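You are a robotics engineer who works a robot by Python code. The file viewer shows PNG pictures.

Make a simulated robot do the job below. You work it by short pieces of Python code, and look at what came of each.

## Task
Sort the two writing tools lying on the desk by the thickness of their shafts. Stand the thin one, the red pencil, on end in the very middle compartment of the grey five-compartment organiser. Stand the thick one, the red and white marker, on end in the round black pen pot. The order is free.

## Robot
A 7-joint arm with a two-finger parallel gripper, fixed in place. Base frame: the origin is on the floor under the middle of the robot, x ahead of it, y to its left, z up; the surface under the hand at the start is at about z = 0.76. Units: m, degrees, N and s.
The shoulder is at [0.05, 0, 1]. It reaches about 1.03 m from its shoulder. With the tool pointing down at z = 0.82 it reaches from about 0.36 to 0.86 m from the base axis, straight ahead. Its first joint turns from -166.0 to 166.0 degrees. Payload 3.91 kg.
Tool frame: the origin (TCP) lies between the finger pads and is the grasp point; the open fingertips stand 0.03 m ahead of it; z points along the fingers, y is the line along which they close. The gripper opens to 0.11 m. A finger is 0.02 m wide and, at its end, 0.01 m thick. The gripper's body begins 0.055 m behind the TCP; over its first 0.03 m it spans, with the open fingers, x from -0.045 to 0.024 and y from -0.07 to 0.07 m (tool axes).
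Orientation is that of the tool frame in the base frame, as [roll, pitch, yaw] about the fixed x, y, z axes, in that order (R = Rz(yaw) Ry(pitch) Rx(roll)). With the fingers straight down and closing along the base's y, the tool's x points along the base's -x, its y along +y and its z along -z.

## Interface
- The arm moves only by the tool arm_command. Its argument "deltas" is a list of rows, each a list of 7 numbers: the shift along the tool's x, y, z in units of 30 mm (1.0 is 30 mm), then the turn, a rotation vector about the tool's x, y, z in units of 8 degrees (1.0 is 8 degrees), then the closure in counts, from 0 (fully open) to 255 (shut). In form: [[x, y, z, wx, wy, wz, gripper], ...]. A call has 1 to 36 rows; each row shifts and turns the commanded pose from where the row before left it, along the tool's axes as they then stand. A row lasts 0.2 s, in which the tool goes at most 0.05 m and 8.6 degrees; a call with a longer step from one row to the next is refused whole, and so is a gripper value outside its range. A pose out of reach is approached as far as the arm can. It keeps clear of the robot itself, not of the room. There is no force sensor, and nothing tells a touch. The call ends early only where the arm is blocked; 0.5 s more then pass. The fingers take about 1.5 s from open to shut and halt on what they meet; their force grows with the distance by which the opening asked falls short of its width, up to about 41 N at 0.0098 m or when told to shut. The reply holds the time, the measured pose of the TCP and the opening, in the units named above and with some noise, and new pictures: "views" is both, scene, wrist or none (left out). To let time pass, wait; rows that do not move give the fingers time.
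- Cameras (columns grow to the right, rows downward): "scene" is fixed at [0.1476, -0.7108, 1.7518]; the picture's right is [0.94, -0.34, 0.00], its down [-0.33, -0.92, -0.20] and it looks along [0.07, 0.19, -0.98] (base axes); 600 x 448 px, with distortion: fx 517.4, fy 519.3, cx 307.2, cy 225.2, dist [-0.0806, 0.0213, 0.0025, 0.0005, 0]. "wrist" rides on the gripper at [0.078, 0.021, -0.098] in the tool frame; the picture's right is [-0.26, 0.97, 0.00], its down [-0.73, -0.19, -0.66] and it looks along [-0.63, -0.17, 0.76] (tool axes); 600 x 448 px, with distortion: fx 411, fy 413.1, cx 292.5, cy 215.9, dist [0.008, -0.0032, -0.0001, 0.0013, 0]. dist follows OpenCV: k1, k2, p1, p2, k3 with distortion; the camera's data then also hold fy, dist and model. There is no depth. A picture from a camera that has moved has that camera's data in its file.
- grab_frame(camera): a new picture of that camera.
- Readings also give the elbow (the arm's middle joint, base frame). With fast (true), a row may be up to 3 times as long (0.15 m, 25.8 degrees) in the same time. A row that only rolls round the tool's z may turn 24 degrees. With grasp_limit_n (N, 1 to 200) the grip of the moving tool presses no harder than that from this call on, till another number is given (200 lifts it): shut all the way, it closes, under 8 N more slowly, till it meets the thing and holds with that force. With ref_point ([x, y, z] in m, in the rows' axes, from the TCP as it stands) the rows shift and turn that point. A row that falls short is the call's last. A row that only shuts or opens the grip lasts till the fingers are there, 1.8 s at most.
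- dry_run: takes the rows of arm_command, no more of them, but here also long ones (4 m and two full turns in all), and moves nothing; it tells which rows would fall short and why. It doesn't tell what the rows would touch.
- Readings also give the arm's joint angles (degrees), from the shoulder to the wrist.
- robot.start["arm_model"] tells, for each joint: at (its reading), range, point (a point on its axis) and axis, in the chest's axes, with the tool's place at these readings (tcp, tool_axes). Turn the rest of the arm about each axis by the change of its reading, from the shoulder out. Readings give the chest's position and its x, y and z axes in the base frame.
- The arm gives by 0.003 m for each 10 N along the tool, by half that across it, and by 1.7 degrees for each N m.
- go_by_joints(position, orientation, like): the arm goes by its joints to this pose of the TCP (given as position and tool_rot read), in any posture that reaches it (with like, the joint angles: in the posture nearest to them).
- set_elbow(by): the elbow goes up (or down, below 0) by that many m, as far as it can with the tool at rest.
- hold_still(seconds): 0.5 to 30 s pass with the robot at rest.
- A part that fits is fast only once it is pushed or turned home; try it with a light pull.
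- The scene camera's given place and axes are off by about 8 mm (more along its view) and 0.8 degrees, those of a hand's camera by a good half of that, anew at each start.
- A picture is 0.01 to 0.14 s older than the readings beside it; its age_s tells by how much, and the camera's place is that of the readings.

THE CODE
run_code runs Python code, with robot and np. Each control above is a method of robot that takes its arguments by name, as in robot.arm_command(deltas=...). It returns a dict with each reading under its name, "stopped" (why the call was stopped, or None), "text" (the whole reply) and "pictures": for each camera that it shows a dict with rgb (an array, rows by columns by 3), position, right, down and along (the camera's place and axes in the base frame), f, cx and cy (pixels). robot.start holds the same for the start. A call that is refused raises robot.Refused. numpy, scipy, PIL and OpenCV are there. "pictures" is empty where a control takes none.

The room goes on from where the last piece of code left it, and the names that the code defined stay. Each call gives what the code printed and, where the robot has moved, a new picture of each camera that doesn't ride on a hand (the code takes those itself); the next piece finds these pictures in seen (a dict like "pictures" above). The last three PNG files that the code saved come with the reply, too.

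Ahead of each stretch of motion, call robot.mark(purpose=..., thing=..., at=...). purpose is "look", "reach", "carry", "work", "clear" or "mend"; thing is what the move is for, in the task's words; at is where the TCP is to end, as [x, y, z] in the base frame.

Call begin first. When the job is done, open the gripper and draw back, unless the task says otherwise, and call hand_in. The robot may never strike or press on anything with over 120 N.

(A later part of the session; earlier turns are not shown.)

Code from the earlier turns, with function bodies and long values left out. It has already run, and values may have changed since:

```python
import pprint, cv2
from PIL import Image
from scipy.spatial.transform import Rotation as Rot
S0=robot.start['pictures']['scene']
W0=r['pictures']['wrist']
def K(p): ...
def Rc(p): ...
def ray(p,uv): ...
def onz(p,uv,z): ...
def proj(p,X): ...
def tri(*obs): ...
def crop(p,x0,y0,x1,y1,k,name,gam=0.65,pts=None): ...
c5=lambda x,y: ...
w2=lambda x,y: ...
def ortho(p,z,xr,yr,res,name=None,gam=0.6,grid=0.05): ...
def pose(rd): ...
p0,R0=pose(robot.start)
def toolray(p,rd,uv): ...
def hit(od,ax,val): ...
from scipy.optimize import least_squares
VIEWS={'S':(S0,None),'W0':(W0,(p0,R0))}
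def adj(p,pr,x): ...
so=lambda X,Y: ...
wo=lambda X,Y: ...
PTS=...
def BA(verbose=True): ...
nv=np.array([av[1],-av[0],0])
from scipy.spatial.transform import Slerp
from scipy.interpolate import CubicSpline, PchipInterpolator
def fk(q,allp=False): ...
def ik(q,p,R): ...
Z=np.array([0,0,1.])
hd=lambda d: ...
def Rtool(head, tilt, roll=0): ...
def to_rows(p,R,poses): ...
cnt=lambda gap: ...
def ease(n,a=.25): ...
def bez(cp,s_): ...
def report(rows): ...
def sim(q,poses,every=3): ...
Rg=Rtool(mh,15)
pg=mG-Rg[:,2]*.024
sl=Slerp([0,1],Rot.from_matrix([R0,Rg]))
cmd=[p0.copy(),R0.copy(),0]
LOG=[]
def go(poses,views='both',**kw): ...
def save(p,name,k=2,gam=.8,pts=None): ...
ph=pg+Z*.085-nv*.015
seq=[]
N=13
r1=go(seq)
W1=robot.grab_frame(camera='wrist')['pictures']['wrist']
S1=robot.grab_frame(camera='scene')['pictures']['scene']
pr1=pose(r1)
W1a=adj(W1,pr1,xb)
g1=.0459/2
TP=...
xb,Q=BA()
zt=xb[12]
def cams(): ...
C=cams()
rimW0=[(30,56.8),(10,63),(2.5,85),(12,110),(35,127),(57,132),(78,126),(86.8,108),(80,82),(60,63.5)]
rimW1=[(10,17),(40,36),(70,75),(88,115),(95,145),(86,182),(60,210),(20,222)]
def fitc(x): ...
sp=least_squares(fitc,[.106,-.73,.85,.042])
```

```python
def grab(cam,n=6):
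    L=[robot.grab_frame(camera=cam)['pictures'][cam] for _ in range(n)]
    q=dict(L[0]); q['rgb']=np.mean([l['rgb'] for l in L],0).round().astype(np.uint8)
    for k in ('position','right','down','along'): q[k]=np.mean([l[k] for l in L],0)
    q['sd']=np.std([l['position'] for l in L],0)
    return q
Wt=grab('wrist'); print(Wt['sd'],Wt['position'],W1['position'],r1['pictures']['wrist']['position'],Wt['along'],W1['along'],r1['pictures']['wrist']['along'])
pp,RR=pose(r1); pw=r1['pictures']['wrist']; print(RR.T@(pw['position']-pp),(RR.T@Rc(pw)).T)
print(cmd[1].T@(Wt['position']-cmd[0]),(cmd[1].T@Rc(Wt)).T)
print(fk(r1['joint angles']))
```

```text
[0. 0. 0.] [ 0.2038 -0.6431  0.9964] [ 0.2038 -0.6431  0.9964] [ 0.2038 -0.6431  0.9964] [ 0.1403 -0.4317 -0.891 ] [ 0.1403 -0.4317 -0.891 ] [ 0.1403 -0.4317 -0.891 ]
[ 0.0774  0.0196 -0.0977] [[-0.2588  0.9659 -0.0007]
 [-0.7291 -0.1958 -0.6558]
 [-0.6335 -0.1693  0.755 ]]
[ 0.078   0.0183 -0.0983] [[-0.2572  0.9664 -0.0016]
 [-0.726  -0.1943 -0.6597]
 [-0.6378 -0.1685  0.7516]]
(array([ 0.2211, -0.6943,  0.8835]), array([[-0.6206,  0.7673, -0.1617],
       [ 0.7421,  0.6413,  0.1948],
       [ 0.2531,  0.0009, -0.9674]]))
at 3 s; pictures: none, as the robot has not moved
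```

```python
a15,a41=np.radians(15),np.radians(41)
Mr=np.array([-np.sin(a15),np.cos(a15),0]); Ma=np.array([-np.sin(a41)*np.cos(a15),-np.sin(a41)*np.sin(a15),np.cos(a41)]); MR=np.array([Mr,np.cross(Ma,Mr),Ma]).T; Mp=np.array([.078,.0209,-.098])
def toolpose(w):
    RR=Rc(w)@MR.T; return w['position']-RR@Mp,RR
tp0=toolpose(W0); tp1=toolpose(W1)
print(tp0[0],Rot.from_matrix(tp0[1]).as_euler('xyz',degrees=True)); print(tp1[0],Rot.from_matrix(tp1[1]).as_euler('xyz',degrees=True), (tp1[0]-cmd[0])*1000, np.degrees(Rot.from_matrix(tp1[1]@cmd[1].T).as_rotvec()))
W1=Wt
VIEWS['W0']=(W0,tp0); VIEWS['W1']=(W1,tp1)
TP=[(v,(tp1 if v=='W1' else tp0),f,uv,sg) for v,_,f,uv,sg in TP]
xb,Q=BA(); zt=xb[12]; C=cams()
for nm,uv in [('joint L',(283.3,91)),('joint R',(313.7,84)),('capend L',(303,166)),('capend R',(330.7,160)),('end',(317.5,171))]:
    print(nm,onz(C['W1'],uv,zt+.0095))
```

```text
[ 0.0733 -0.454   1.1626] [ 179.9657   -0.0742 -179.9357]
[ 0.2202 -0.6952  0.8818] [179.9579 -14.7118 129.8994] [-1.4164 -2.0625  0.5044] [-0.1952 -0.2159  0.0886]
scene [-0.0001  0.0035  0.0008] [ 0.3037 -0.7207 -0.4297] wrist [ 0.0008  0.002  -0.0028] [-0.1761  0.6536 -0.0748] desk z 0.7561 +- 0.0019 w,t [0.0094 0.009 ] cost 7.841005851350219
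A [ 0.2921 -0.4324  0.7561] [0.0017 0.0011 0.0019] {'S': [0.3, 0.1], 'W0': [0.1, -0.2]}
B [ 0.3082 -0.6574  0.7561] [0.001  0.0006 0.0019] {'S': [-0.2, -0.3], 'W0': [-0.1, -0.1], 'W1': [0.0, 0.1]}
C [ 0.1478 -0.6663  0.7561] [0.0005 0.0004 0.0019] {'S': [0.2, 0.4], 'W0': [0.1, 0.3], 'W1': [-0.1, -0.2]}
D [ 0.201  -0.3426  0.7561] [0.0016 0.0013 0.0019] {'S': [0.2, -0.3], 'W0': [-0.1, -0.2]}
E [ 0.3514 -0.4796  0.7561] [0.0021 0.0016 0.0019] {'S': [-0.2, 0.7], 'W0': [0.5, 0.2]}
mlogo [ 0.1841 -0.6493  0.7732] [0.001  0.001  0.0021] {'S': [0.1, 0.0], 'W0': [0.0, -0.1]}
oSE [ 0.2071 -0.5762  0.8552] [0.0014 0.0011 0.0031] {'S': [0.2, -0.3], 'W0': [-0.2, -0.1]}
oNE [ 0.2584 -0.5316  0.8523] [0.0018 0.001  0.0031] {'S': [-0.0, 0.0], 'W0': [0.0, 0.0]}
mSE [ 0.1932 -0.5559  0.844 ] [0.002  0.0014 0.0045] {'S': [0.1, -0.1], 'W0': [-0.1, -0.0]}
mNE [ 0.239  -0.5124  0.8466] [0.0024 0.0014 0.0045] {'S': [-0.0, 0.0], 'W0': [0.0, 0.0]}
mSW [ 0.1689 -0.5242  0.8193] [0.0024 0.0017 0.0063] {'S': [0.2, -0.3], 'W0': [-0.2, -0.1]}
mNW [ 0.2094 -0.4844  0.8255] [0.0028 0.0016 0.0062] {'S': [-0.1, 0.1], 'W0': [0.1, 0.0]}
sock2a [ 0.2916 -0.8298  0.8857] [0.0021 0.0025 0.0036] {'S': [-0.1, 0.2], 'W0': [0.1, 0.1]}
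sock2b [ 0.2935 -0.8292  0.9677] [0.0021 0.0024 0.0028] {'S': [0.3, -0.5], 'W0': [-0.3, -0.2]}
F [ 0.2968 -0.6659  0.7561] [0.001  0.0007 0.0019] {'W1': [0.1, 0.0], 'W0': [-0.1, -0.1]}
pwood [ 0.3488 -0.6958  0.7604] [0.0014 0.0009 0.0021] {'W1': [0.0, 0.1], 'W0': [0.0, 0.1], 'S': [-0.4, -0.1]}
knot [ 0.2979 -0.7854  0.7561] [0.001  0.0013 0.0019] {'W1': [0.1, -0.0], 'S': [-0.2, 0.3]}
{('tp0', 'W0'): [0.1, -0.4], ('tp1', 'W0'): [0.9, 1.0], ('tp2', 'W0'): [-0.1, 0.1], ('tp3', 'W0'): [-0.4, 0.1], ('tp4', 'S'): [-0.2, -0.4], ('tp5', 'S'): [-0.7, 0.6], ('tp6', 'W1'): [-1.6, 0.5], ('tp7', 'W1'): [1.2, -0.0], ('tp8', 'W1'): [0.6, -0.2]}
joint L [ 0.2034 -0.685   0.7656]
joint R [ 0.2168 -0.6744  0.7656]
capend L [ 0.2322 -0.7191  0.7656]
capend R [ 0.2452 -0.7084  0.7656]
end [ 0.2414 -0.718   0.7656]
at 3 s; pictures: none, as the robot has not moved
```

```python
off=(tp1[0]+pr1[0])/2-cmd[0]; print(off); cmd[0]=cmd[0]+off
mG=np.array([.2263,-.7000,zt+.0095]); pg=mG-Rg[:,2]*.0245
a=cmd[0].copy()
seq=[(bez([a,pg+Z*.035,pg],s_),Rg,cnt(.046)) for s_ in ease(6,.35)]
r2=go(seq)
W2=grab('wrist',4); tp2=toolpose(W2); print(tp2[0]-cmd[0])
save(W2,'a.png')
```

```text
[-0.0011 -0.0015  0.0008]
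rows 6 max step mm 23.6 max turn 0.0
clock: 4.5
position: [0.2303, -0.7052, 0.7913]
tool_rot: [-180.0, -14.7, 130.0]
finger_gap: 0.046
joint angles: [71.0, 66.2, -7.1, 50.6, 0.4, 76.7, -24.7]
elbow: [0.1766, -0.3814, 1.1326]
joints allow a turn about the tool's z of: [210.0, -160.0]
chest position: [-0.0003, 0.0001, 0.9993]
chest axes: [[1.0, 0.0, 0.0], [0.0, 1.0, 0.0], [0.0, 0.0, 1.0]]
stopped None err mm [-0.059  -0.3283  2.0144] deg [-0.2301 -0.1924  0.2   ]
[-0.0005 -0.0011  0.0015]
at 5 s; pictures: scene, a.png
```

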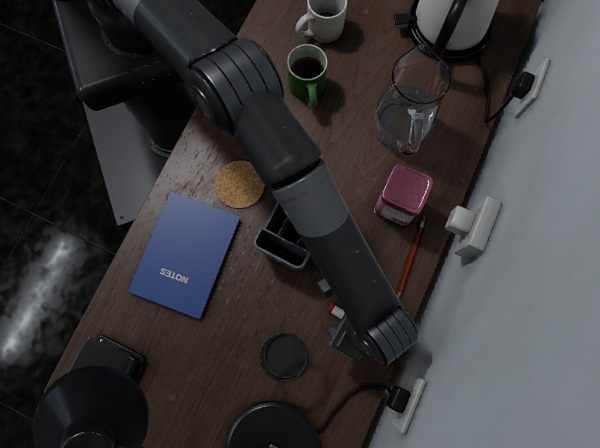

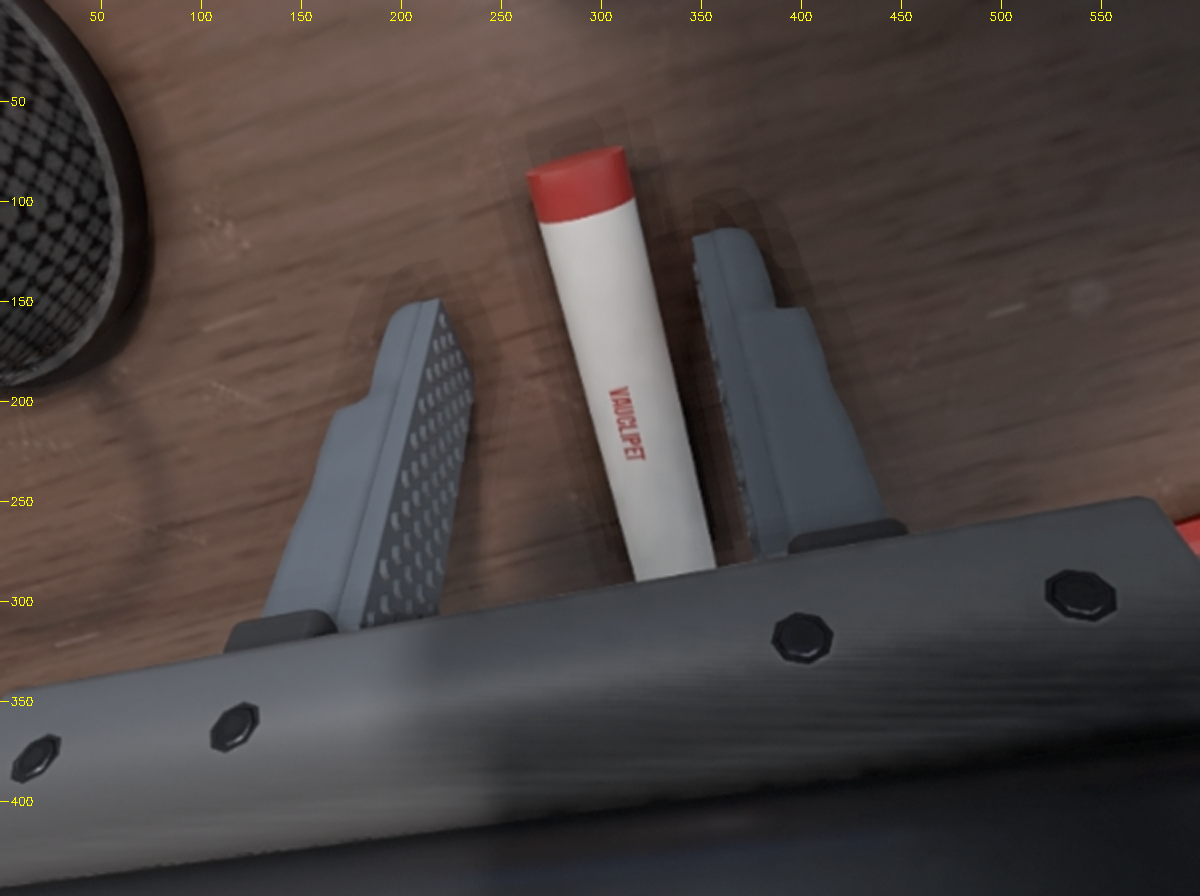

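```python
W2a=adj(W2,tp2,xb)
for n in ('B','F','C','mlogo'): print(n,proj(W2a,Q[n])[0])
for nm,uv in [('tailL',(263.5,87)),('tailR',(311.5,73)),('bL',(270,111)),('bR',(317,99)),('lowL',(318,290)),('lowR',(357,284))]: print(nm,onz(W2a,uv,zt+.009))
print('logo',onz(W2a,(313,211),zt+.017))
S2=grab('scene',4)
crop(S2,250,230,450,420,6,'a.png')
save(r2['pictures']['wrist'],'b.png')
crop(r2['pictures']['scene'],250,230,450,420,6,'c.png')
```

```text
B [543.8613 148.8916]
F [502.7046 155.4945]
C [118.3066 -43.4747]
mlogo [230.0092 -51.2852]
tailL [ 0.2071 -0.6808  0.7651]
tailR [ 0.2197 -0.6697  0.7651]
bL [ 0.2123 -0.6872  0.7651]
bR [ 0.2251 -0.6764  0.7651]
lowL [ 0.2612 -0.7464  0.7651]
lowR [ 0.2741 -0.736   0.7651]
logo [ 0.2412 -0.711   0.7731]
at 5 s; pictures: a.png, b.png, c.png
```

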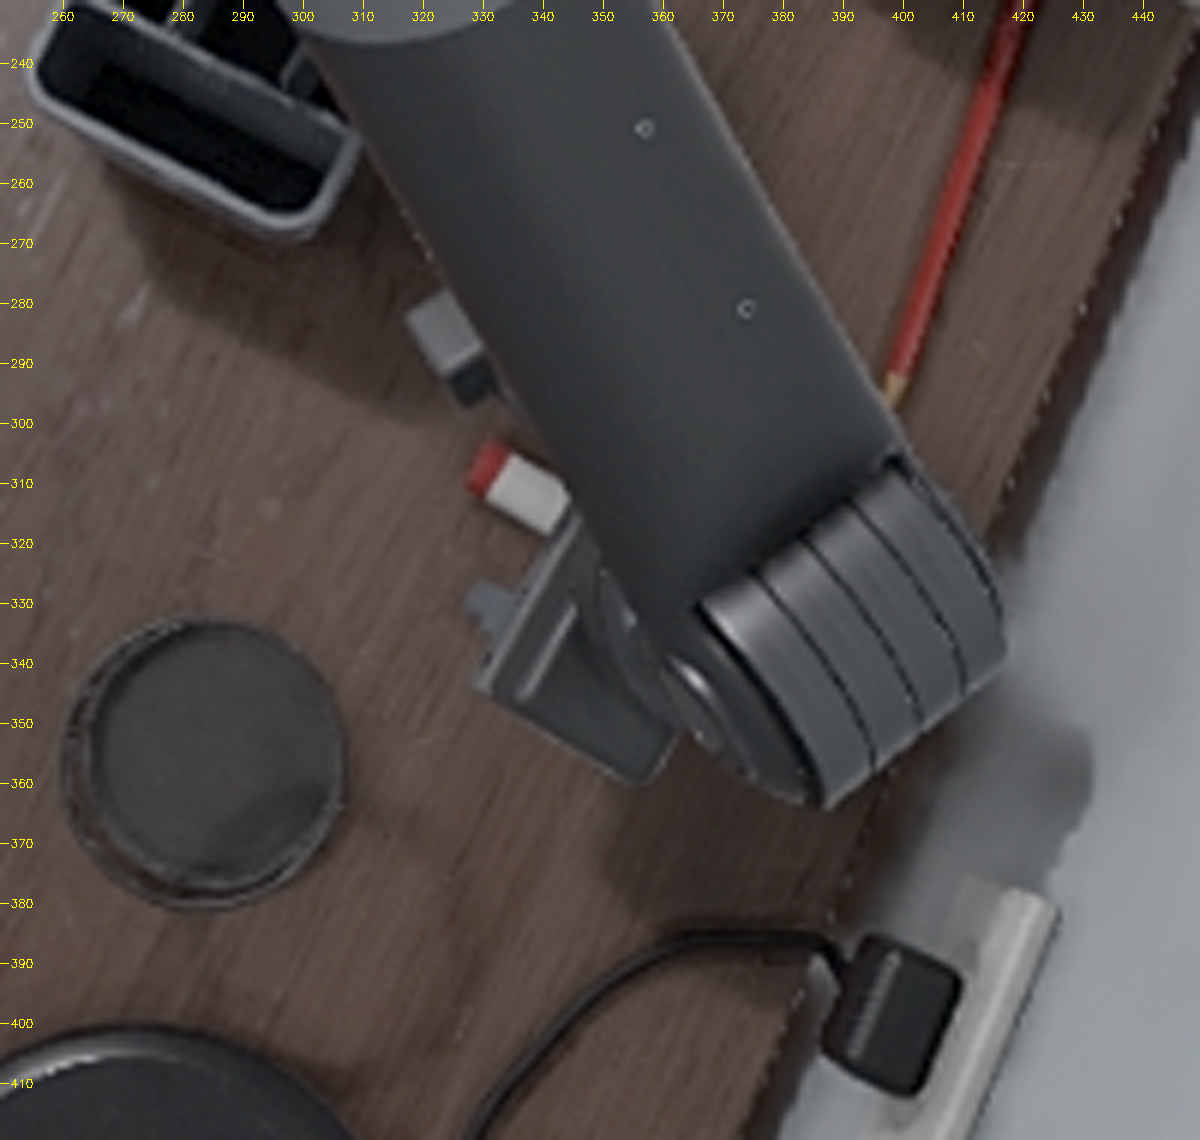

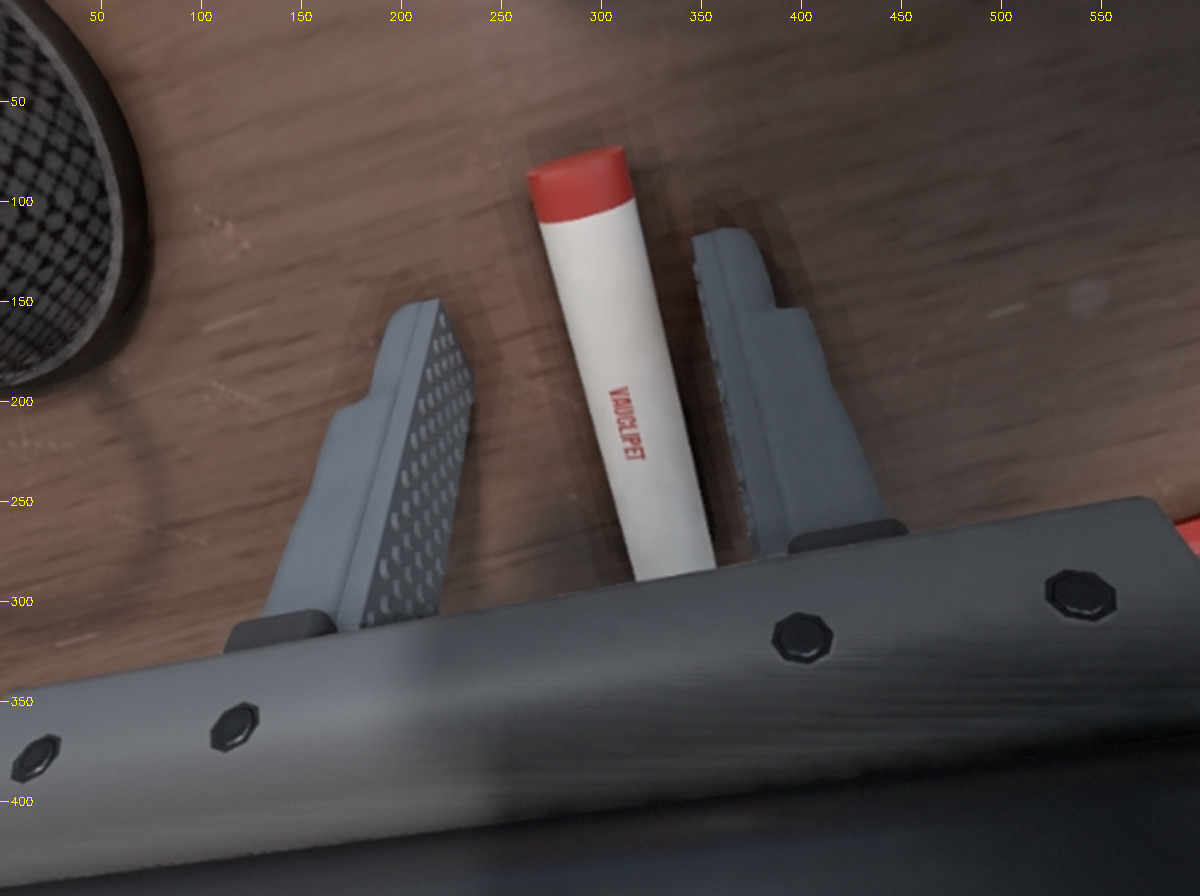

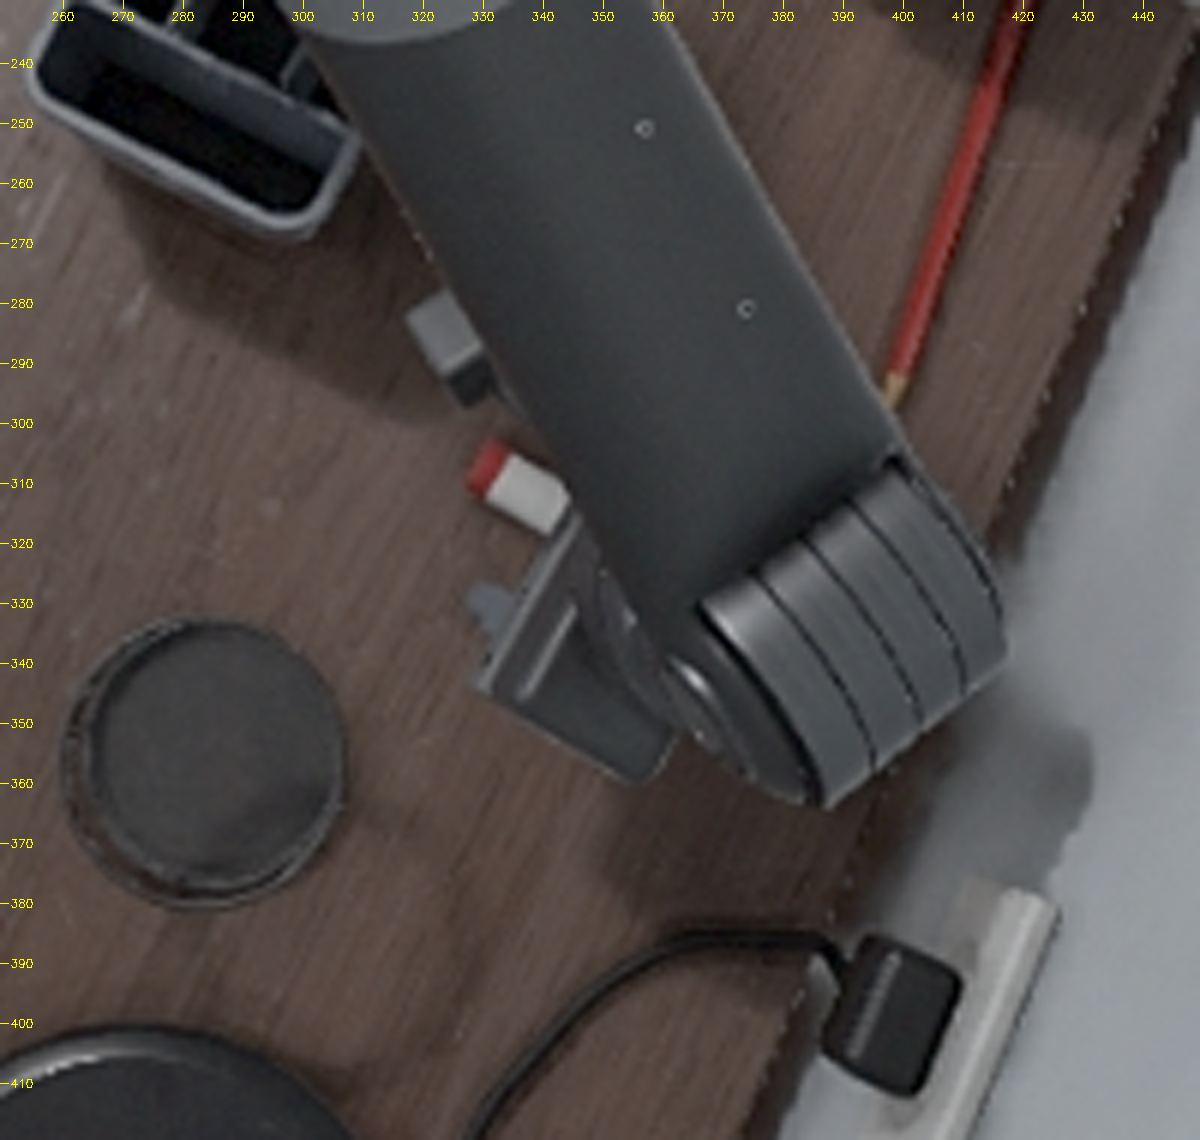

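```python
VIEWS['W2']=(W2,tp2)
def hp(im):
    g=cv2.cvtColor(im,cv2.COLOR_RGB2GRAY).astype(np.float32); return cv2.GaussianBlur(g,(0,0),1.)/(cv2.GaussianBlur(g,(0,0),8)+1)-1
def match(va,vb,XY,half=.012,res=.0003,srch=.004):
    # match a desk patch between two views, returns the pixel in each
    X,Y=XY; A=hp(ortho(C[va],zt,(X-half-.003,X+half+.003),(Y-half-.003,Y+half+.003),res,gam=1,grid=0))[10:-10,10:-10]
    H=half+srch; B=hp(ortho(C[vb],zt,(X-H-.003,X+H+.003),(Y-H-.003,Y+H+.003),res,gam=1,grid=0))[10:-10,10:-10]
    m=cv2.matchTemplate(B,A,cv2.TM_CCOEFF_NORMED); _,sc_,_,(i,j)=cv2.minMaxLoc(m)
    dx=i*res-srch; dy=-(j*res-srch)
    return sc_,tuple(proj(C[va],[X,Y,zt])[0]),tuple(proj(C[vb],[X+dx,Y+dy,zt])[0]),(dx,dy)
C=cams()
for i,uv in enumerate([(110,115),(115,160),(115,195),(503,154),(543,147),(70,262),(540,75),(40,300),(200,60),(450,60)]):
    X=onz(C['W2'],uv,zt)[:2]; sc_,ua,ub,d=match('W1','W2',X,half=.008); print(uv,round(sc_,2),np.round(ua,1),np.round(ub,1),np.round(d,4))
    if sc_>.7: PTS['t%d'%i]=(0,{'W1':ua,'W2':ub},.8)
PTS['B'][1]['W2']=(543,147.5); PTS['F'][1]['W2']=(503,154.5)
xb,Q=BA(False); zt=xb[12]; C=cams()
def overlay(p,segs,x0,y0,x1,y1,k,name):
    g=(255*(p['rgb']/255.)**.55).astype(np.uint8)[y0:y1,x0:x1]; im=cv2.resize(g,None,fx=k,fy=k,interpolation=cv2.INTER_CUBIC)
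    for a,b in segs:
        u=(proj(p,[a,b])-[x0,y0]+.5)*k; cv2.line(im,tuple(map(int,u[0])),tuple(map(int,u[1])),(0,255,0),1)
    if name: Image.fromarray(im).save(name)
    return im
def box(lo,hi,f):
    c=[np.array([(lo,hi)[i][0],(lo,hi)[j][1],(lo,hi)[k][2]]) for i in (0,1) for j in (0,1) for k in (0,1)]
    return [(f(c[a]),f(c[b])) for a in range(8) for b in range(a+1,8) if bin(a^b).count('1')==1]
def hand(tp):
    cp=Mp+xb[6:9]
    return box((-.0125,-.0125,-.03),(.0125,.0125,0),lambda v:tp[0]+tp[1]@(cp+MR@v))+box((-.024,-.052,-.125),(.024,.052,-.055),lambda v:tp[0]+tp[1]@v)
overlay(adj(S0,None,xb),hand(tp0),30,90,220,220,6,'a.png')
overlay(adj(S2,None,xb),hand(tp2),290,250,400,370,9,'b.png')
```

```text
(110, 115) 0.92 [192.1 104.9] [109.1 114.3] [-0.0004  0.0001]
(115, 160) 0.97 [192.8 134.6] [113.9 160. ] [-0.0004 -0.0002]
(115, 195) 0.7 [190.7 158.4] [114.8 194.7] [-0.0001  0.0001]
(503, 154) 0.96 [443.2 129.2] [502.3 153.3] [-0.0004  0.0001]
(543, 147) 0.97 [467.9 124.6] [542.3 146.3] [-0.0004  0.0001]
(70, 262) 0.59 [155.5 206.3] [ 69.1 262. ] [-0.0004 -0.0002]
(540, 75) 0.91 [462.5  79.3] [540.6  73.7] [-0.0001  0.0004]
(40, 300) 0.96 [131.5 234.9] [ 39.1 300. ] [-0.0004 -0.0002]
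(200, 60) 0.93 [252.1  70. ] [200.9  59.2] [0.0002 0.0004]
(450, 60) 0.92 [407.2  70.1] [449.2  59.2] [-0.0004  0.0001]
scene [0.0008 0.0042 0.0001] [ 0.2649 -0.6509 -0.3219] wrist [ 0.0004  0.0019 -0.0028] [-0.1314  0.7853 -0.164 ] desk z 0.7559 +- 0.0010 w,t [0.0094 0.0091] cost 10.25352885404261
at 5 s; pictures: a.png, b.png
```

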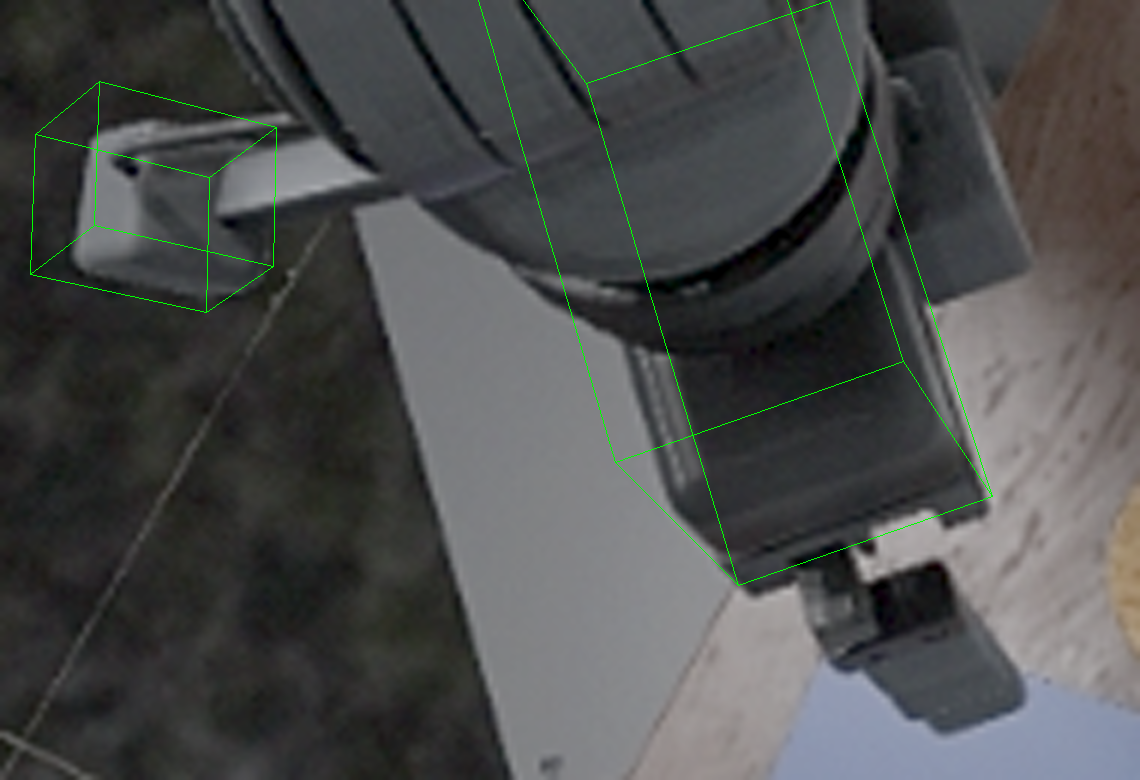

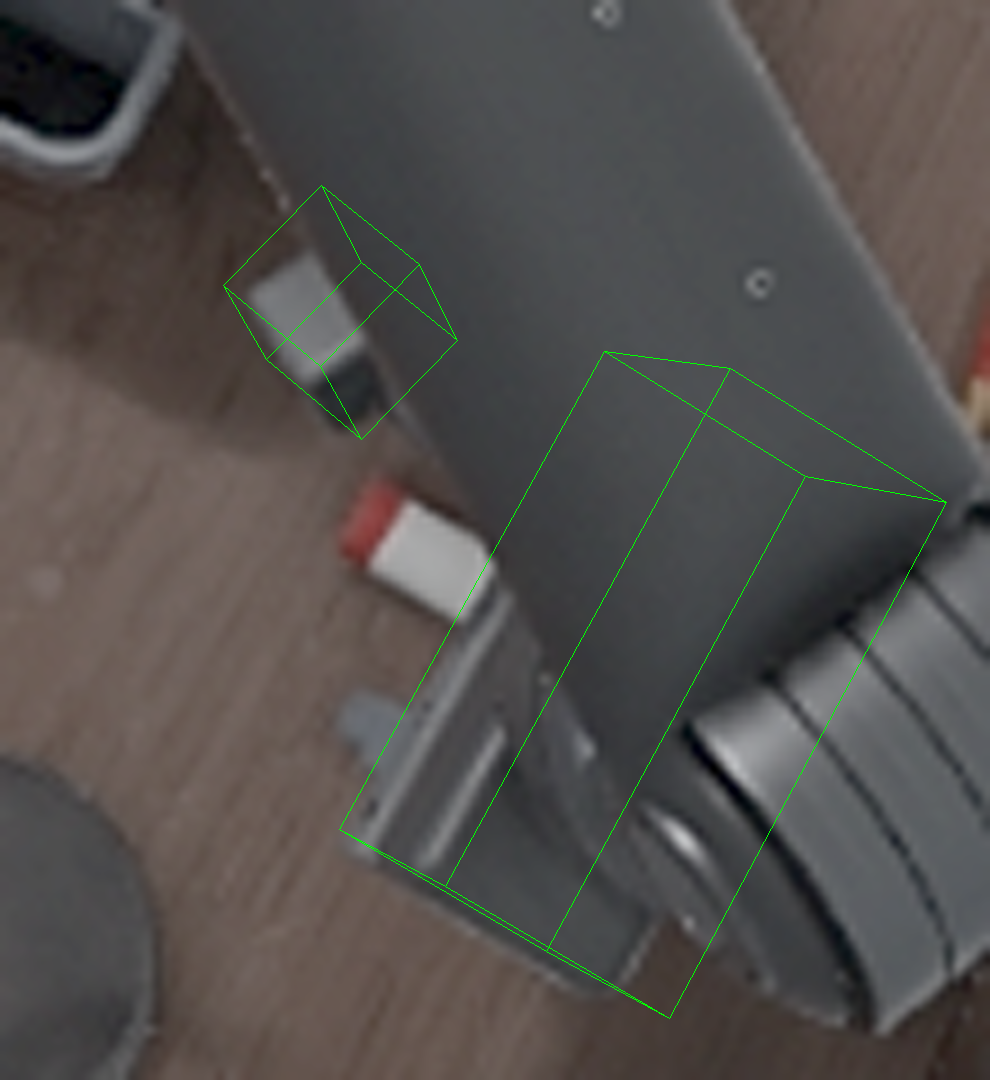

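```python
Sa=C['S']
oc=np.array([onz(Sa,(335.7,201.5),.853),onz(Sa,(300,270.5),.855),onz(Sa,(251.5,244.5),.836),onz(Sa,(287.5,177),.836)]); print('org',oc)
tc=np.array([onz(Sa,uv,.868) for uv in [(396,160.5),(435.5,177),(417,218),(378,200.5)]]); print('tin',tc)
av=hd(45); nv=hd(-45)
e1=onz(Sa,(470,183),zt); e2=onz(Sa,(383,394),zt); print('edge n',e1@nv,e2@nv,'sock2 n',Q['sock2a']@nv,'a',Q['sock2a']@av)
WN=Q['sock2a']@nv+.009
def onn(p,uv,n): o,d=ray(p,uv); return o+d*(n-o@nv)/(d@nv)
an=lambda X: np.array([X@av,X@nv,X[2]])
for uv in [(501.5,203),(483,252)]: print('sock1 top back',an(onn(Sa,uv,WN)))
zs=onn(Sa,(483,252),WN)[2]
print('sock1 top front',an(onz(Sa,(469,244.5),zs)),an(onz(Sa,(487.5,196),zs)),'charger',an(onz(Sa,(451,220),zs-.02)),an(onz(Sa,(469,231),zs-.02)))
print('plug',an(tri((Sa,(398.5,389)),(C['W0'],(14.5,272.5)))[0]))
# cable: curve triangulation
cabW=[(42,140),(55,152),(65,168),(67,180),(60,198),(45,217),(30,233),(24,241),(25,126),(5,114)]
cabS=np.array([(318,430),(325,423),(333,412),(343,400),(353,391.5),(363,387),(373,385.5),(383,386),(388,388.5),(390,394)])
cs=PchipInterpolator(np.arange(len(cabS)),cabS)(np.linspace(0,len(cabS)-1,150))
CAB=[]
for uv in cabW:
    best=min((tri((C['W0'],uv),(Sa,tuple(c))) for c in cs),key=lambda t:t[1][0]); CAB.append(best[0]); print('cable',an(best[0]),best[1])
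print('pencil',an(onz(C['W1'],(461.5,220.3),zt+.0036)),an(onz(Sa,(423.7,215.5),zt+.0036)))
sp=least_squares(fitc,[.106,-.73,.85,.042]); POT=sp.x; print('pot',POT)
for nm,uv in [('tailL',(263.5,87)),('tailR',(311.5,73)),('lowL',(318,290)),('lowR',(357,284))]: print(nm,onz(C['W2'],uv,zt+.009))
```

```text
org [[ 0.2842 -0.5081  0.853 ]
 [ 0.1817 -0.6028  0.855 ]
 [ 0.1165 -0.5269  0.836 ]
 [ 0.2195 -0.4304  0.836 ]]
tin [[ 0.4114 -0.4772  0.868 ]
 [ 0.4669 -0.53    0.868 ]
 [ 0.4062 -0.588   0.868 ]
 [ 0.353  -0.5352  0.868 ]]
edge n 0.7862489451481136 0.78625061217575 sock2 n 0.7926169789018533 a -0.38026284877329086
sock1 top back [-0.0845  0.8016  0.9826]
sock1 top back [-0.1696  0.8016  0.9851]
sock1 top front [-0.168   0.7779  0.9851] [-0.0844  0.777   0.9851] charger [-0.1379  0.7423  0.9651] [-0.1421  0.7746  0.9651]
plug [-0.4071  0.7707  0.9426]
cable [-0.4644  0.7249  0.7605] [0.0, 0.0]
cable [-0.4452  0.7359  0.7607] [0.0001, 0.0001]
cable [-0.4276  0.7549  0.7626] [0.0001, 0.0001]
cable [-0.4195  0.7709  0.7675] [0.0001, 0.0001]
cable [-0.4152  0.779   0.7986] [0.0, 0.0]
cable [-0.4141  0.7675  0.8514] [0.0, 0.0]
cable [-0.4188  0.7726  0.8801] [0.0, 0.0]
cable [-0.4182  0.7693  0.8973] [0.0, 0.0]
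cable [-0.4896  0.7171  0.7564] [0.0004, 0.0004]
cable [-0.5146  0.7114  0.7569] [0.0001, 0.0001]
pencil [-0.2614  0.7397  0.7595] [-0.0856  0.7253  0.7595]
pot [ 0.1061 -0.7298  0.8521  0.0424]
tailL [ 0.2071 -0.681   0.7649]
tailR [ 0.2196 -0.6698  0.7649]
lowL [ 0.2613 -0.7463  0.7649]
lowR [ 0.2742 -0.7359  0.7649]
at 5 s; pictures: none, as the robot has not moved
```

```python
def sd_obb(Pn,c,ax,h):
    ay=np.array([-ax[1],ax[0],0]); d=np.abs((Pn-c)@np.array([ax,ay,Z]).T)-h
    return np.linalg.norm(np.maximum(d,0),axis=1)+np.minimum(d.max(1),0)
def sd_cyl(Pn,c,r_,z1):
    d=np.c_[np.linalg.norm(Pn[:,:2]-c,axis=1)-r_,Pn[:,2]-z1]; return np.linalg.norm(np.maximum(d,0),axis=1)+np.minimum(d.max(1),0)
def anbox(a0,a1,n0,n1,z0,z1): return lambda Pn: sd_obb(Pn,av*(a0+a1)/2+nv*(n0+n1)/2+Z*(z0+z1)/2,av,np.array([a1-a0,n1-n0,z1-z0])/2)
ocen=oc.mean(0); tcen=tc.mean(0)
cabp=np.concatenate([np.linspace(a,b,8) for a,b in zip(CAB[:7],CAB[1:8])])
OBS={'org':lambda Pn:sd_obb(Pn,np.r_[ocen[:2],.806],hd(43),np.array([.0705,.0505,.05])),
'tin':lambda Pn:sd_obb(Pn,np.r_[tcen[:2],.813],hd(45),np.array([.042,.039,.057])),
'pot':lambda Pn:sd_cyl(Pn,POT[:2],.043,.853),'wall':lambda Pn:WN-Pn@nv,
'sock1':anbox(-.17,-.083,.776,.81,.895,.987),'charger':anbox(-.147,-.105,.738,.78,.91,.97),'sock2':anbox(-.467,-.379,.791,.81,.884,.972),'plug':anbox(-.445,-.40,.765,.8,.895,.95),
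'cable':lambda Pn:np.linalg.norm(Pn[:,None]-cabp[None],axis=2).min(1)-.003,
'jug':lambda Pn:sd_cyl(Pn,np.array([.485,-.375]),.075,.99),'mug':lambda Pn:sd_cyl(Pn,np.array([.33,-.24]),.06,.87),
'lamp':lambda Pn:np.linalg.norm(Pn-[-.13,-.73,1.13],axis=1)-.13,'stem':lambda Pn:sd_cyl(Pn,np.array([.03,-.885]),.03,1.3),'desk':lambda Pn:Pn[:,2]-zt}
def gbox(lo,hi,n=6):
    return np.array(np.meshgrid(*[np.linspace(a,b,n) for a,b in zip(lo,hi)])).reshape(3,-1).T
def handpts(gap):
    f=np.r_[gbox((-.0095,gap/2,.01),(.0095,gap/2+.0095,.03),4),gbox((-.0105,gap/2,-.055),(.0105,gap/2+.016,.012),5)]
    th=np.linspace(0,2*np.pi,20,endpoint=False)
    return {'finger':np.r_[f,f*[1,-1,1]],'body':np.r_[gbox((-.025,-.055,-.125),(.025,.055,-.055),8),gbox((-.046,-.03,-.125),(-.02,.03,-.06))],
     'cam':np.r_[Mp+xb[6:9]+gbox((-.014,-.014,-.032),(.014,.014,.002),4)@MR.T,np.linspace([.03,.008,-.125],[.09,.024,-.12],6)],
     'flange':np.array([[.047*np.cos(t),.047*np.sin(t),z] for t in th for z in (-.12,-.14,-.16)])}
def clear(poses,q=None,thr=.03,extra=None):
    best={}
    for i,(p,R,g) in enumerate(poses):
        H={k:(p+v@R.T,0) for k,v in handpts(.11*(1-g/255)).items()}; H['wrist']=((p-R[:,2]*.205)[None],.062)
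        if extra is not None: H['held']=(p+extra[0]@R.T,extra[1])
        if q is not None:
            q=ik(q,p,R); pts=fk(q,True)[2]; H['forearm']=(np.linspace(pts[3],pts[5],12),.05)
        for k,(Pn,r_) in H.items():
            for o,f in OBS.items():
                d=f(Pn).min()-r_
                if d<best.get((k,o),(thr,))[0]: best[k,o]=(d,i)
    print('  '.join('%s-%s %.0f@%d'%(k,o,d*1000,i) for (k,o),(d,i) in sorted(best.items(),key=lambda t:t[1][0])))
    return q
tail=np.array([.2134,-.6754,zt+.009]); mh=np.degrees(np.arctan2(-.6754+.7411,.2134-.26775)); print(mh)
mG=tail-hd(mh)*.021
q2=np.array(r2['joint angles'])
for al in (0,5,8,10,12,15):
    R=Rtool(mh,-al); print(al,end=': '); clear([(mG-R[:,2]*.0245,R,cnt(.04))])
al=8; Rg=Rtool(mh,-al); pg=mG-Rg[:,2]*.0245; qg=ik(q2,pg,Rg)
mdir=Rg.T@(-hd(mh)); held=(np.array([0,0,.0245])+np.linspace(-.021,.105,12)[:,None]*mdir,.009)
Gp=np.r_[POT[:2],zt+.004+.114]
for hp_ in (185,195,205,215):
    print('heading',hp_); sq=[]
    for s_ in ease(22):
        R=Rtool(mh+(hp_-mh)*s_,-al+90*s_); G=bez([mG,mG+Z*.16-nv*.02,Gp+Z*.15+av*.06,Gp+Z*.125],s_); sq.append((G-R[:,2]*.0245,R,cnt(.017)))
    sim(qg,sq,5); qq=clear(sq,qg,extra=held)
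    s2=[(sq[-1][0]-Z*d,sq[-1][1],cnt(.035)) for d in (.05,.1,.125)]; clear(s2,qq); sim(qq,s2[-1:])
```

```text
129.59908520666698
0: finger-desk 3@0  body-pot 23@0  cam-org 25@0
5: finger-desk 3@0  cam-org 16@0  body-pot 21@0
8: finger-desk 2@0  cam-org 10@0  body-pot 20@0
10: finger-desk 2@0  cam-org 7@0  body-pot 20@0
12: finger-desk 2@0  cam-org 3@0  body-pot 20@0
15: cam-org -3@0  finger-desk 1@0  body-pot 19@0
heading 185
0 [ 76.  52.  -1.  78.   6.  44. -31.] tcp [ 0.224 -0.689  0.794] wrist [ 0.208 -0.669  0.997] elbow [ 0.136 -0.346  1.225]
5 [ 72.  54.  -5.  62.  -3.  74. -36.] tcp [ 0.215 -0.689  0.882] wrist [ 0.246 -0.713  1.083] elbow [ 0.157 -0.345  1.218]
10 [ 68.  61. -10.  41. -20. 102. -52.] tcp [ 0.191 -0.695  0.971] wrist [ 0.304 -0.743  1.135] elbow [ 0.191 -0.359  1.171]
15 [ 62.  63. -20.  43. -40. 102. -68.] tcp [ 0.157 -0.71   1.01 ] wrist [ 0.338 -0.731  1.103] elbow [ 0.224 -0.35   1.159]
20 [ 57.  63. -26.  54. -54.  92. -67.] tcp [ 0.131 -0.727  1.003] wrist [ 0.333 -0.711  1.035] elbow [ 0.249 -0.337  1.157]
21 [ 57.  63. -27.  55. -55.  91. -66.] tcp [ 0.13  -0.728  1.002] wrist [ 0.332 -0.71   1.031] elbow [ 0.25  -0.337  1.156]
wrist-wall -18@14  forearm-wall -6@14  held-desk 3@0  finger-desk 7@0  cam-org 17@0  body-pot 20@0
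wrist-wall 2@0  finger-pot 11@2  forearm-wall 14@0
0 [ 58.  74. -25.  53. -53.  89. -58.] tcp [ 0.13  -0.728  0.877] wrist [ 0.332 -0.71   0.906] elbow [ 0.256 -0.358  1.085]
heading 195
0 [ 76.  52.  -1.  78.   6.  44. -31.] tcp [ 0.224 -0.689  0.794] wrist [ 0.208 -0.669  0.997] elbow [ 0.135 -0.346  1.225]
5 [ 72.  53.  -4.  62.  -4.  73. -37.] tcp [ 0.216 -0.689  0.882] wrist [ 0.247 -0.712  1.083] elbow [ 0.156 -0.345  1.219]
10 [ 67.  58. -10.  45. -22.  98. -55.] tcp [ 0.191 -0.694  0.971] wrist [ 0.309 -0.732  1.135] elbow [ 0.193 -0.35   1.187]
15 [ 59.  57. -19.  54. -44.  93. -67.] tcp [ 0.157 -0.707  1.01 ] wrist [ 0.34  -0.703  1.103] elbow [ 0.229 -0.328  1.196]
20 [ 54.  57. -26.  67. -60.  81. -62.] tcp [ 0.131 -0.723  1.003] wrist [ 0.327 -0.672  1.035] elbow [ 0.255 -0.312  1.197]
21 [ 54.  57. -26.  67. -61.  80. -61.] tcp [ 0.13  -0.724  1.002] wrist [ 0.326 -0.671  1.031] elbow [ 0.257 -0.311  1.196]
wrist-wall -4@13  held-desk 3@0  finger-desk 7@0  forearm-wall 8@13  cam-org 17@0  body-pot 20@1
finger-pot 11@2
0 [ 55.  68. -25.  66. -59.  78. -53.] tcp [ 0.13  -0.724  0.877] wrist [ 0.326 -0.671  0.906] elbow [ 0.269 -0.338  1.124]
heading 205
0 [ 76.  52.  -1.  78.   6.  44. -31.] tcp [ 0.224 -0.689  0.794] wrist [ 0.208 -0.67   0.997] elbow [ 0.135 -0.347  1.225]
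5 [ 72.  53.  -4.  62.  -4.  73. -39.] tcp [ 0.216 -0.689  0.882] wrist [ 0.248 -0.711  1.083] elbow [ 0.156 -0.344  1.22 ]
10 [ 66.  56. -10.  50. -24.  94. -58.] tcp [ 0.191 -0.693  0.971] wrist [ 0.312 -0.72   1.135] elbow [ 0.195 -0.341  1.202]
15 [ 58.  53. -18.  63. -47.  84. -67.] tcp [ 0.157 -0.704  1.01 ] wrist [ 0.337 -0.675  1.103] elbow [ 0.23  -0.308  1.226]
20 [ 52.  52. -27.  78. -67.  71. -57.] tcp [ 0.129 -0.719  1.003] wrist [ 0.314 -0.635  1.035] elbow [ 0.256 -0.288  1.229]
21 [ 51.  52. -27.  78. -68.  70. -56.] tcp [ 0.128 -0.72   1.002] wrist [ 0.312 -0.634  1.031] elbow [ 0.258 -0.288  1.228]
held-desk 3@0  finger-desk 7@0  wrist-wall 7@11  cam-org 17@0  forearm-wall 19@12  body-pot 20@1
finger-pot 11@2  body-org 30@2
0 [ 52.  64. -26.  77. -68.  68. -47.] tcp [ 0.128 -0.72   0.877] wrist [ 0.312 -0.634  0.906] elbow [ 0.277 -0.32   1.155]
heading 215
0 [ 76.  52.  -1.  78.   6.  44. -31.] tcp [ 0.224 -0.689  0.794] wrist [ 0.208 -0.67   0.997] elbow [ 0.135 -0.347  1.225]
5 [ 73.  53.  -3.  63.  -5.  72. -41.] tcp [ 0.216 -0.688  0.882] wrist [ 0.249 -0.709  1.083] elbow [ 0.156 -0.344  1.221]
10 [ 65.  54.  -9.  54. -25.  90. -60.] tcp [ 0.192 -0.691  0.971] wrist [ 0.314 -0.708  1.135] elbow [ 0.195 -0.333  1.215]
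15 [ 56.  48. -18.  71. -51.  76. -66.] tcp [ 0.156 -0.701  1.01 ] wrist [ 0.331 -0.648  1.103] elbow [ 0.228 -0.289  1.251]
20 [ 49.  48. -28.  87. -76.  61. -51.] tcp [ 0.127 -0.715  1.003] wrist [ 0.295 -0.601  1.035] elbow [ 0.254 -0.267  1.255]
21 [ 49.  48. -28.  87. -77.  60. -50.] tcp [ 0.126 -0.716  1.002] wrist [ 0.292 -0.599  1.031] elbow [ 0.256 -0.267  1.254]
held-desk 3@0  finger-desk 7@0  cam-org 17@0  wrist-wall 17@11  body-pot 20@1  forearm-wall 29@11
finger-pot 11@2  body-org 13@2  flange-org 26@2  wrist-org 26@2
0 [ 50.  60. -27.  86. -78.  59. -39.] tcp [ 0.126 -0.716  0.877] wrist [ 0.292 -0.599  0.906] elbow [ 0.282 -0.304  1.178]
at 5 s; pictures: none, as the robot has not moved
```

```python
al=6; Rg=Rtool(mh,-al); pg=mG-Rg[:,2]*.0237
t0=cmd[0]+cmd[1][:,2]*.03; t1=pg+Rg[:,2]*.03; sl=Slerp([0,1],Rot.from_matrix([cmd[1],Rg]))
seq=[]
for s_ in ease(6,.35):
    R=sl(s_).as_matrix(); seq.append((t0+(t1-t0)*s_+Z*.002*np.sin(np.pi*s_)-R[:,2]*.03,R,cnt(.046-.014*s_)))
seq.append((pg,Rg,cnt(.032))); seq.append((pg,Rg,255))
clear(seq[:-1],q2)
robot.mark(purpose='reach',thing='red and white marker',at=pg.tolist())
r3=go(seq,grasp_limit_n=25)
W3=grab('wrist',3); tp3=toolpose(W3); print(tp3[0]-cmd[0])
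save(W3,'a.png')
```

```text
finger-desk 2@5  cam-org 13@6  body-pot 21@5
rows 8 max step mm 3.9 max turn 5.0
clock: 7.2
position: [0.2252, -0.6897, 0.7905]
tool_rot: [-179.9, 6.2, 129.6]
finger_gap: 0.0159
joint angles: [76.3, 53.0, -0.2, 77.0, 4.2, 44.5, -28.9]
elbow: [0.1363, -0.3484, 1.2233]
joints allow a turn about the tool's z of: [230.0, -180.0]
chest position: [-0.0003, 0.0001, 0.9993]
chest axes: [[1.0, 0.0, 0.0], [0.0, 1.0, -0.0001], [0.0, 0.0001, 1.0]]
stopped None err mm [-0.0066 -0.0278  2.0267] deg [-0.2175 -0.0509 -0.0097]
[0.0008 0.0003 0.0014]
at 7 s; pictures: scene, a.png
```

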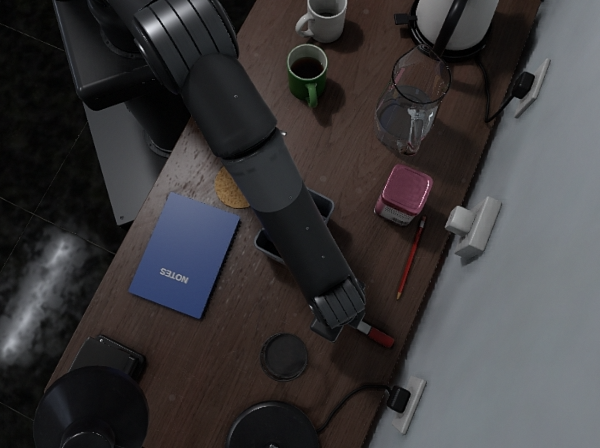

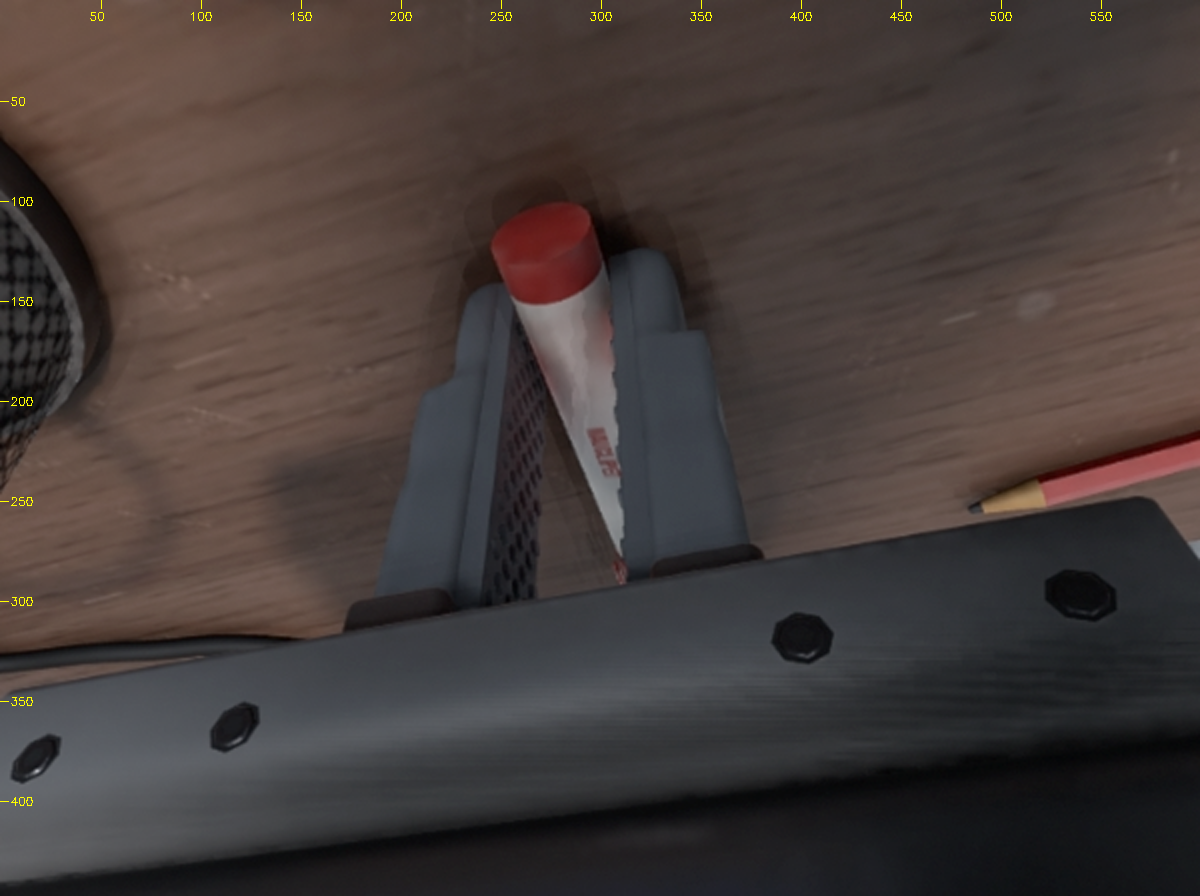

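```python
S3=grab('scene',3); S3a=adj(S3,None,xb)
print('cap end',onz(S3a,(392.5,343),zt+.01))
q3=np.array(r3['joint angles'])
gz=.0255; mG=cmd[0]+Rg[:,2]*gz
mdir=Rg.T@(-hd(mh)); held=(np.array([0,0,gz])+np.linspace(-.021,.105,12)[:,None]*mdir,.009)
HP=206; Gp=np.r_[POT[:2],.7635+.114]
sm=lambda t:(lambda u:u*u*(3-2*u))(np.clip(t,0,1))
sq=[]
for s_ in ease(21,.2):
    sy=sm((s_-.02)/.9)*.5+.5*np.clip((s_-.02)/.9,0,1); sp_=np.clip((s_-.12)/.88,0,1); sp_=.6*sp_+.4*sm(sp_)
    R=Rtool(mh+(HP-mh)*sy,-al+90*sp_); G=bez([mG,mG+Z*.13-nv*.005,Gp+Z*.135+av*.075+nv*.01,Gp+Z*.115],s_); sq.append((G-R[:,2]*gz,R,255))
rows=to_rows(cmd[0],cmd[1],sq); report(rows)
sim(q3,sq,3); qq=clear([(p,R,cnt(.017)) for p,R,_ in sq],q3,.035,extra=held)
s2=[(sq[-1][0]-Z*d,sq[-1][1],cnt(.035)) for d in (.05,.1,.115)]; clear(s2,qq)
print(robot.dry_run(deltas=to_rows(cmd[0],cmd[1],sq+s2))['text'])
crop(S3,290,280,420,370,8,'a.png')
```

```text
cap end [ 0.3012 -0.7793  0.7659]
rows 21 max step mm 21.5 max turn 9.2
0 [ 76.  53.  -0.  77.   4.  45. -29.] tcp [ 0.225 -0.69   0.793] wrist [ 0.211 -0.673  0.997] elbow [ 0.135 -0.349  1.222]
3 [ 78.  50.   1.  76.   3.  50. -34.] tcp [ 0.221 -0.689  0.837] wrist [ 0.207 -0.675  1.041] elbow [ 0.125 -0.337  1.243]
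6 [ 75.  51.  -0.  63.  -6.  72. -43.] tcp [ 0.214 -0.692  0.899] wrist [ 0.242 -0.707  1.101] elbow [ 0.143 -0.34   1.232]
9 [ 69.  54.  -4.  54. -21.  87. -56.] tcp [ 0.203 -0.694  0.949] wrist [ 0.298 -0.714  1.13 ] elbow [ 0.178 -0.34   1.214]
12 [ 62.  52. -11.  60. -39.  85. -66.] tcp [ 0.186 -0.696  0.983] wrist [ 0.341 -0.68   1.117] elbow [ 0.213 -0.316  1.228]
15 [ 55.  49. -18.  74. -58.  75. -62.] tcp [ 0.161 -0.701  0.999] wrist [ 0.34  -0.635  1.074] elbow [ 0.238 -0.287  1.246]
18 [ 52.  51. -25.  80. -70.  70. -55.] tcp [ 0.135 -0.714  0.998] wrist [ 0.318 -0.625  1.028] elbow [ 0.255 -0.286  1.234]
20 [ 52.  53. -26.  79. -72.  71. -53.] tcp [ 0.129 -0.719  0.995] wrist [ 0.312 -0.629  1.017] elbow [ 0.258 -0.29   1.225]
held-desk 3@0  finger-desk 6@0  wrist-wall 14@11  cam-org 17@0  body-pot 20@1  held-pot 25@20  forearm-wall 26@11
finger-pot 15@2  body-org 28@2
every row is in reach
at 7 s; pictures: scene, a.png
```

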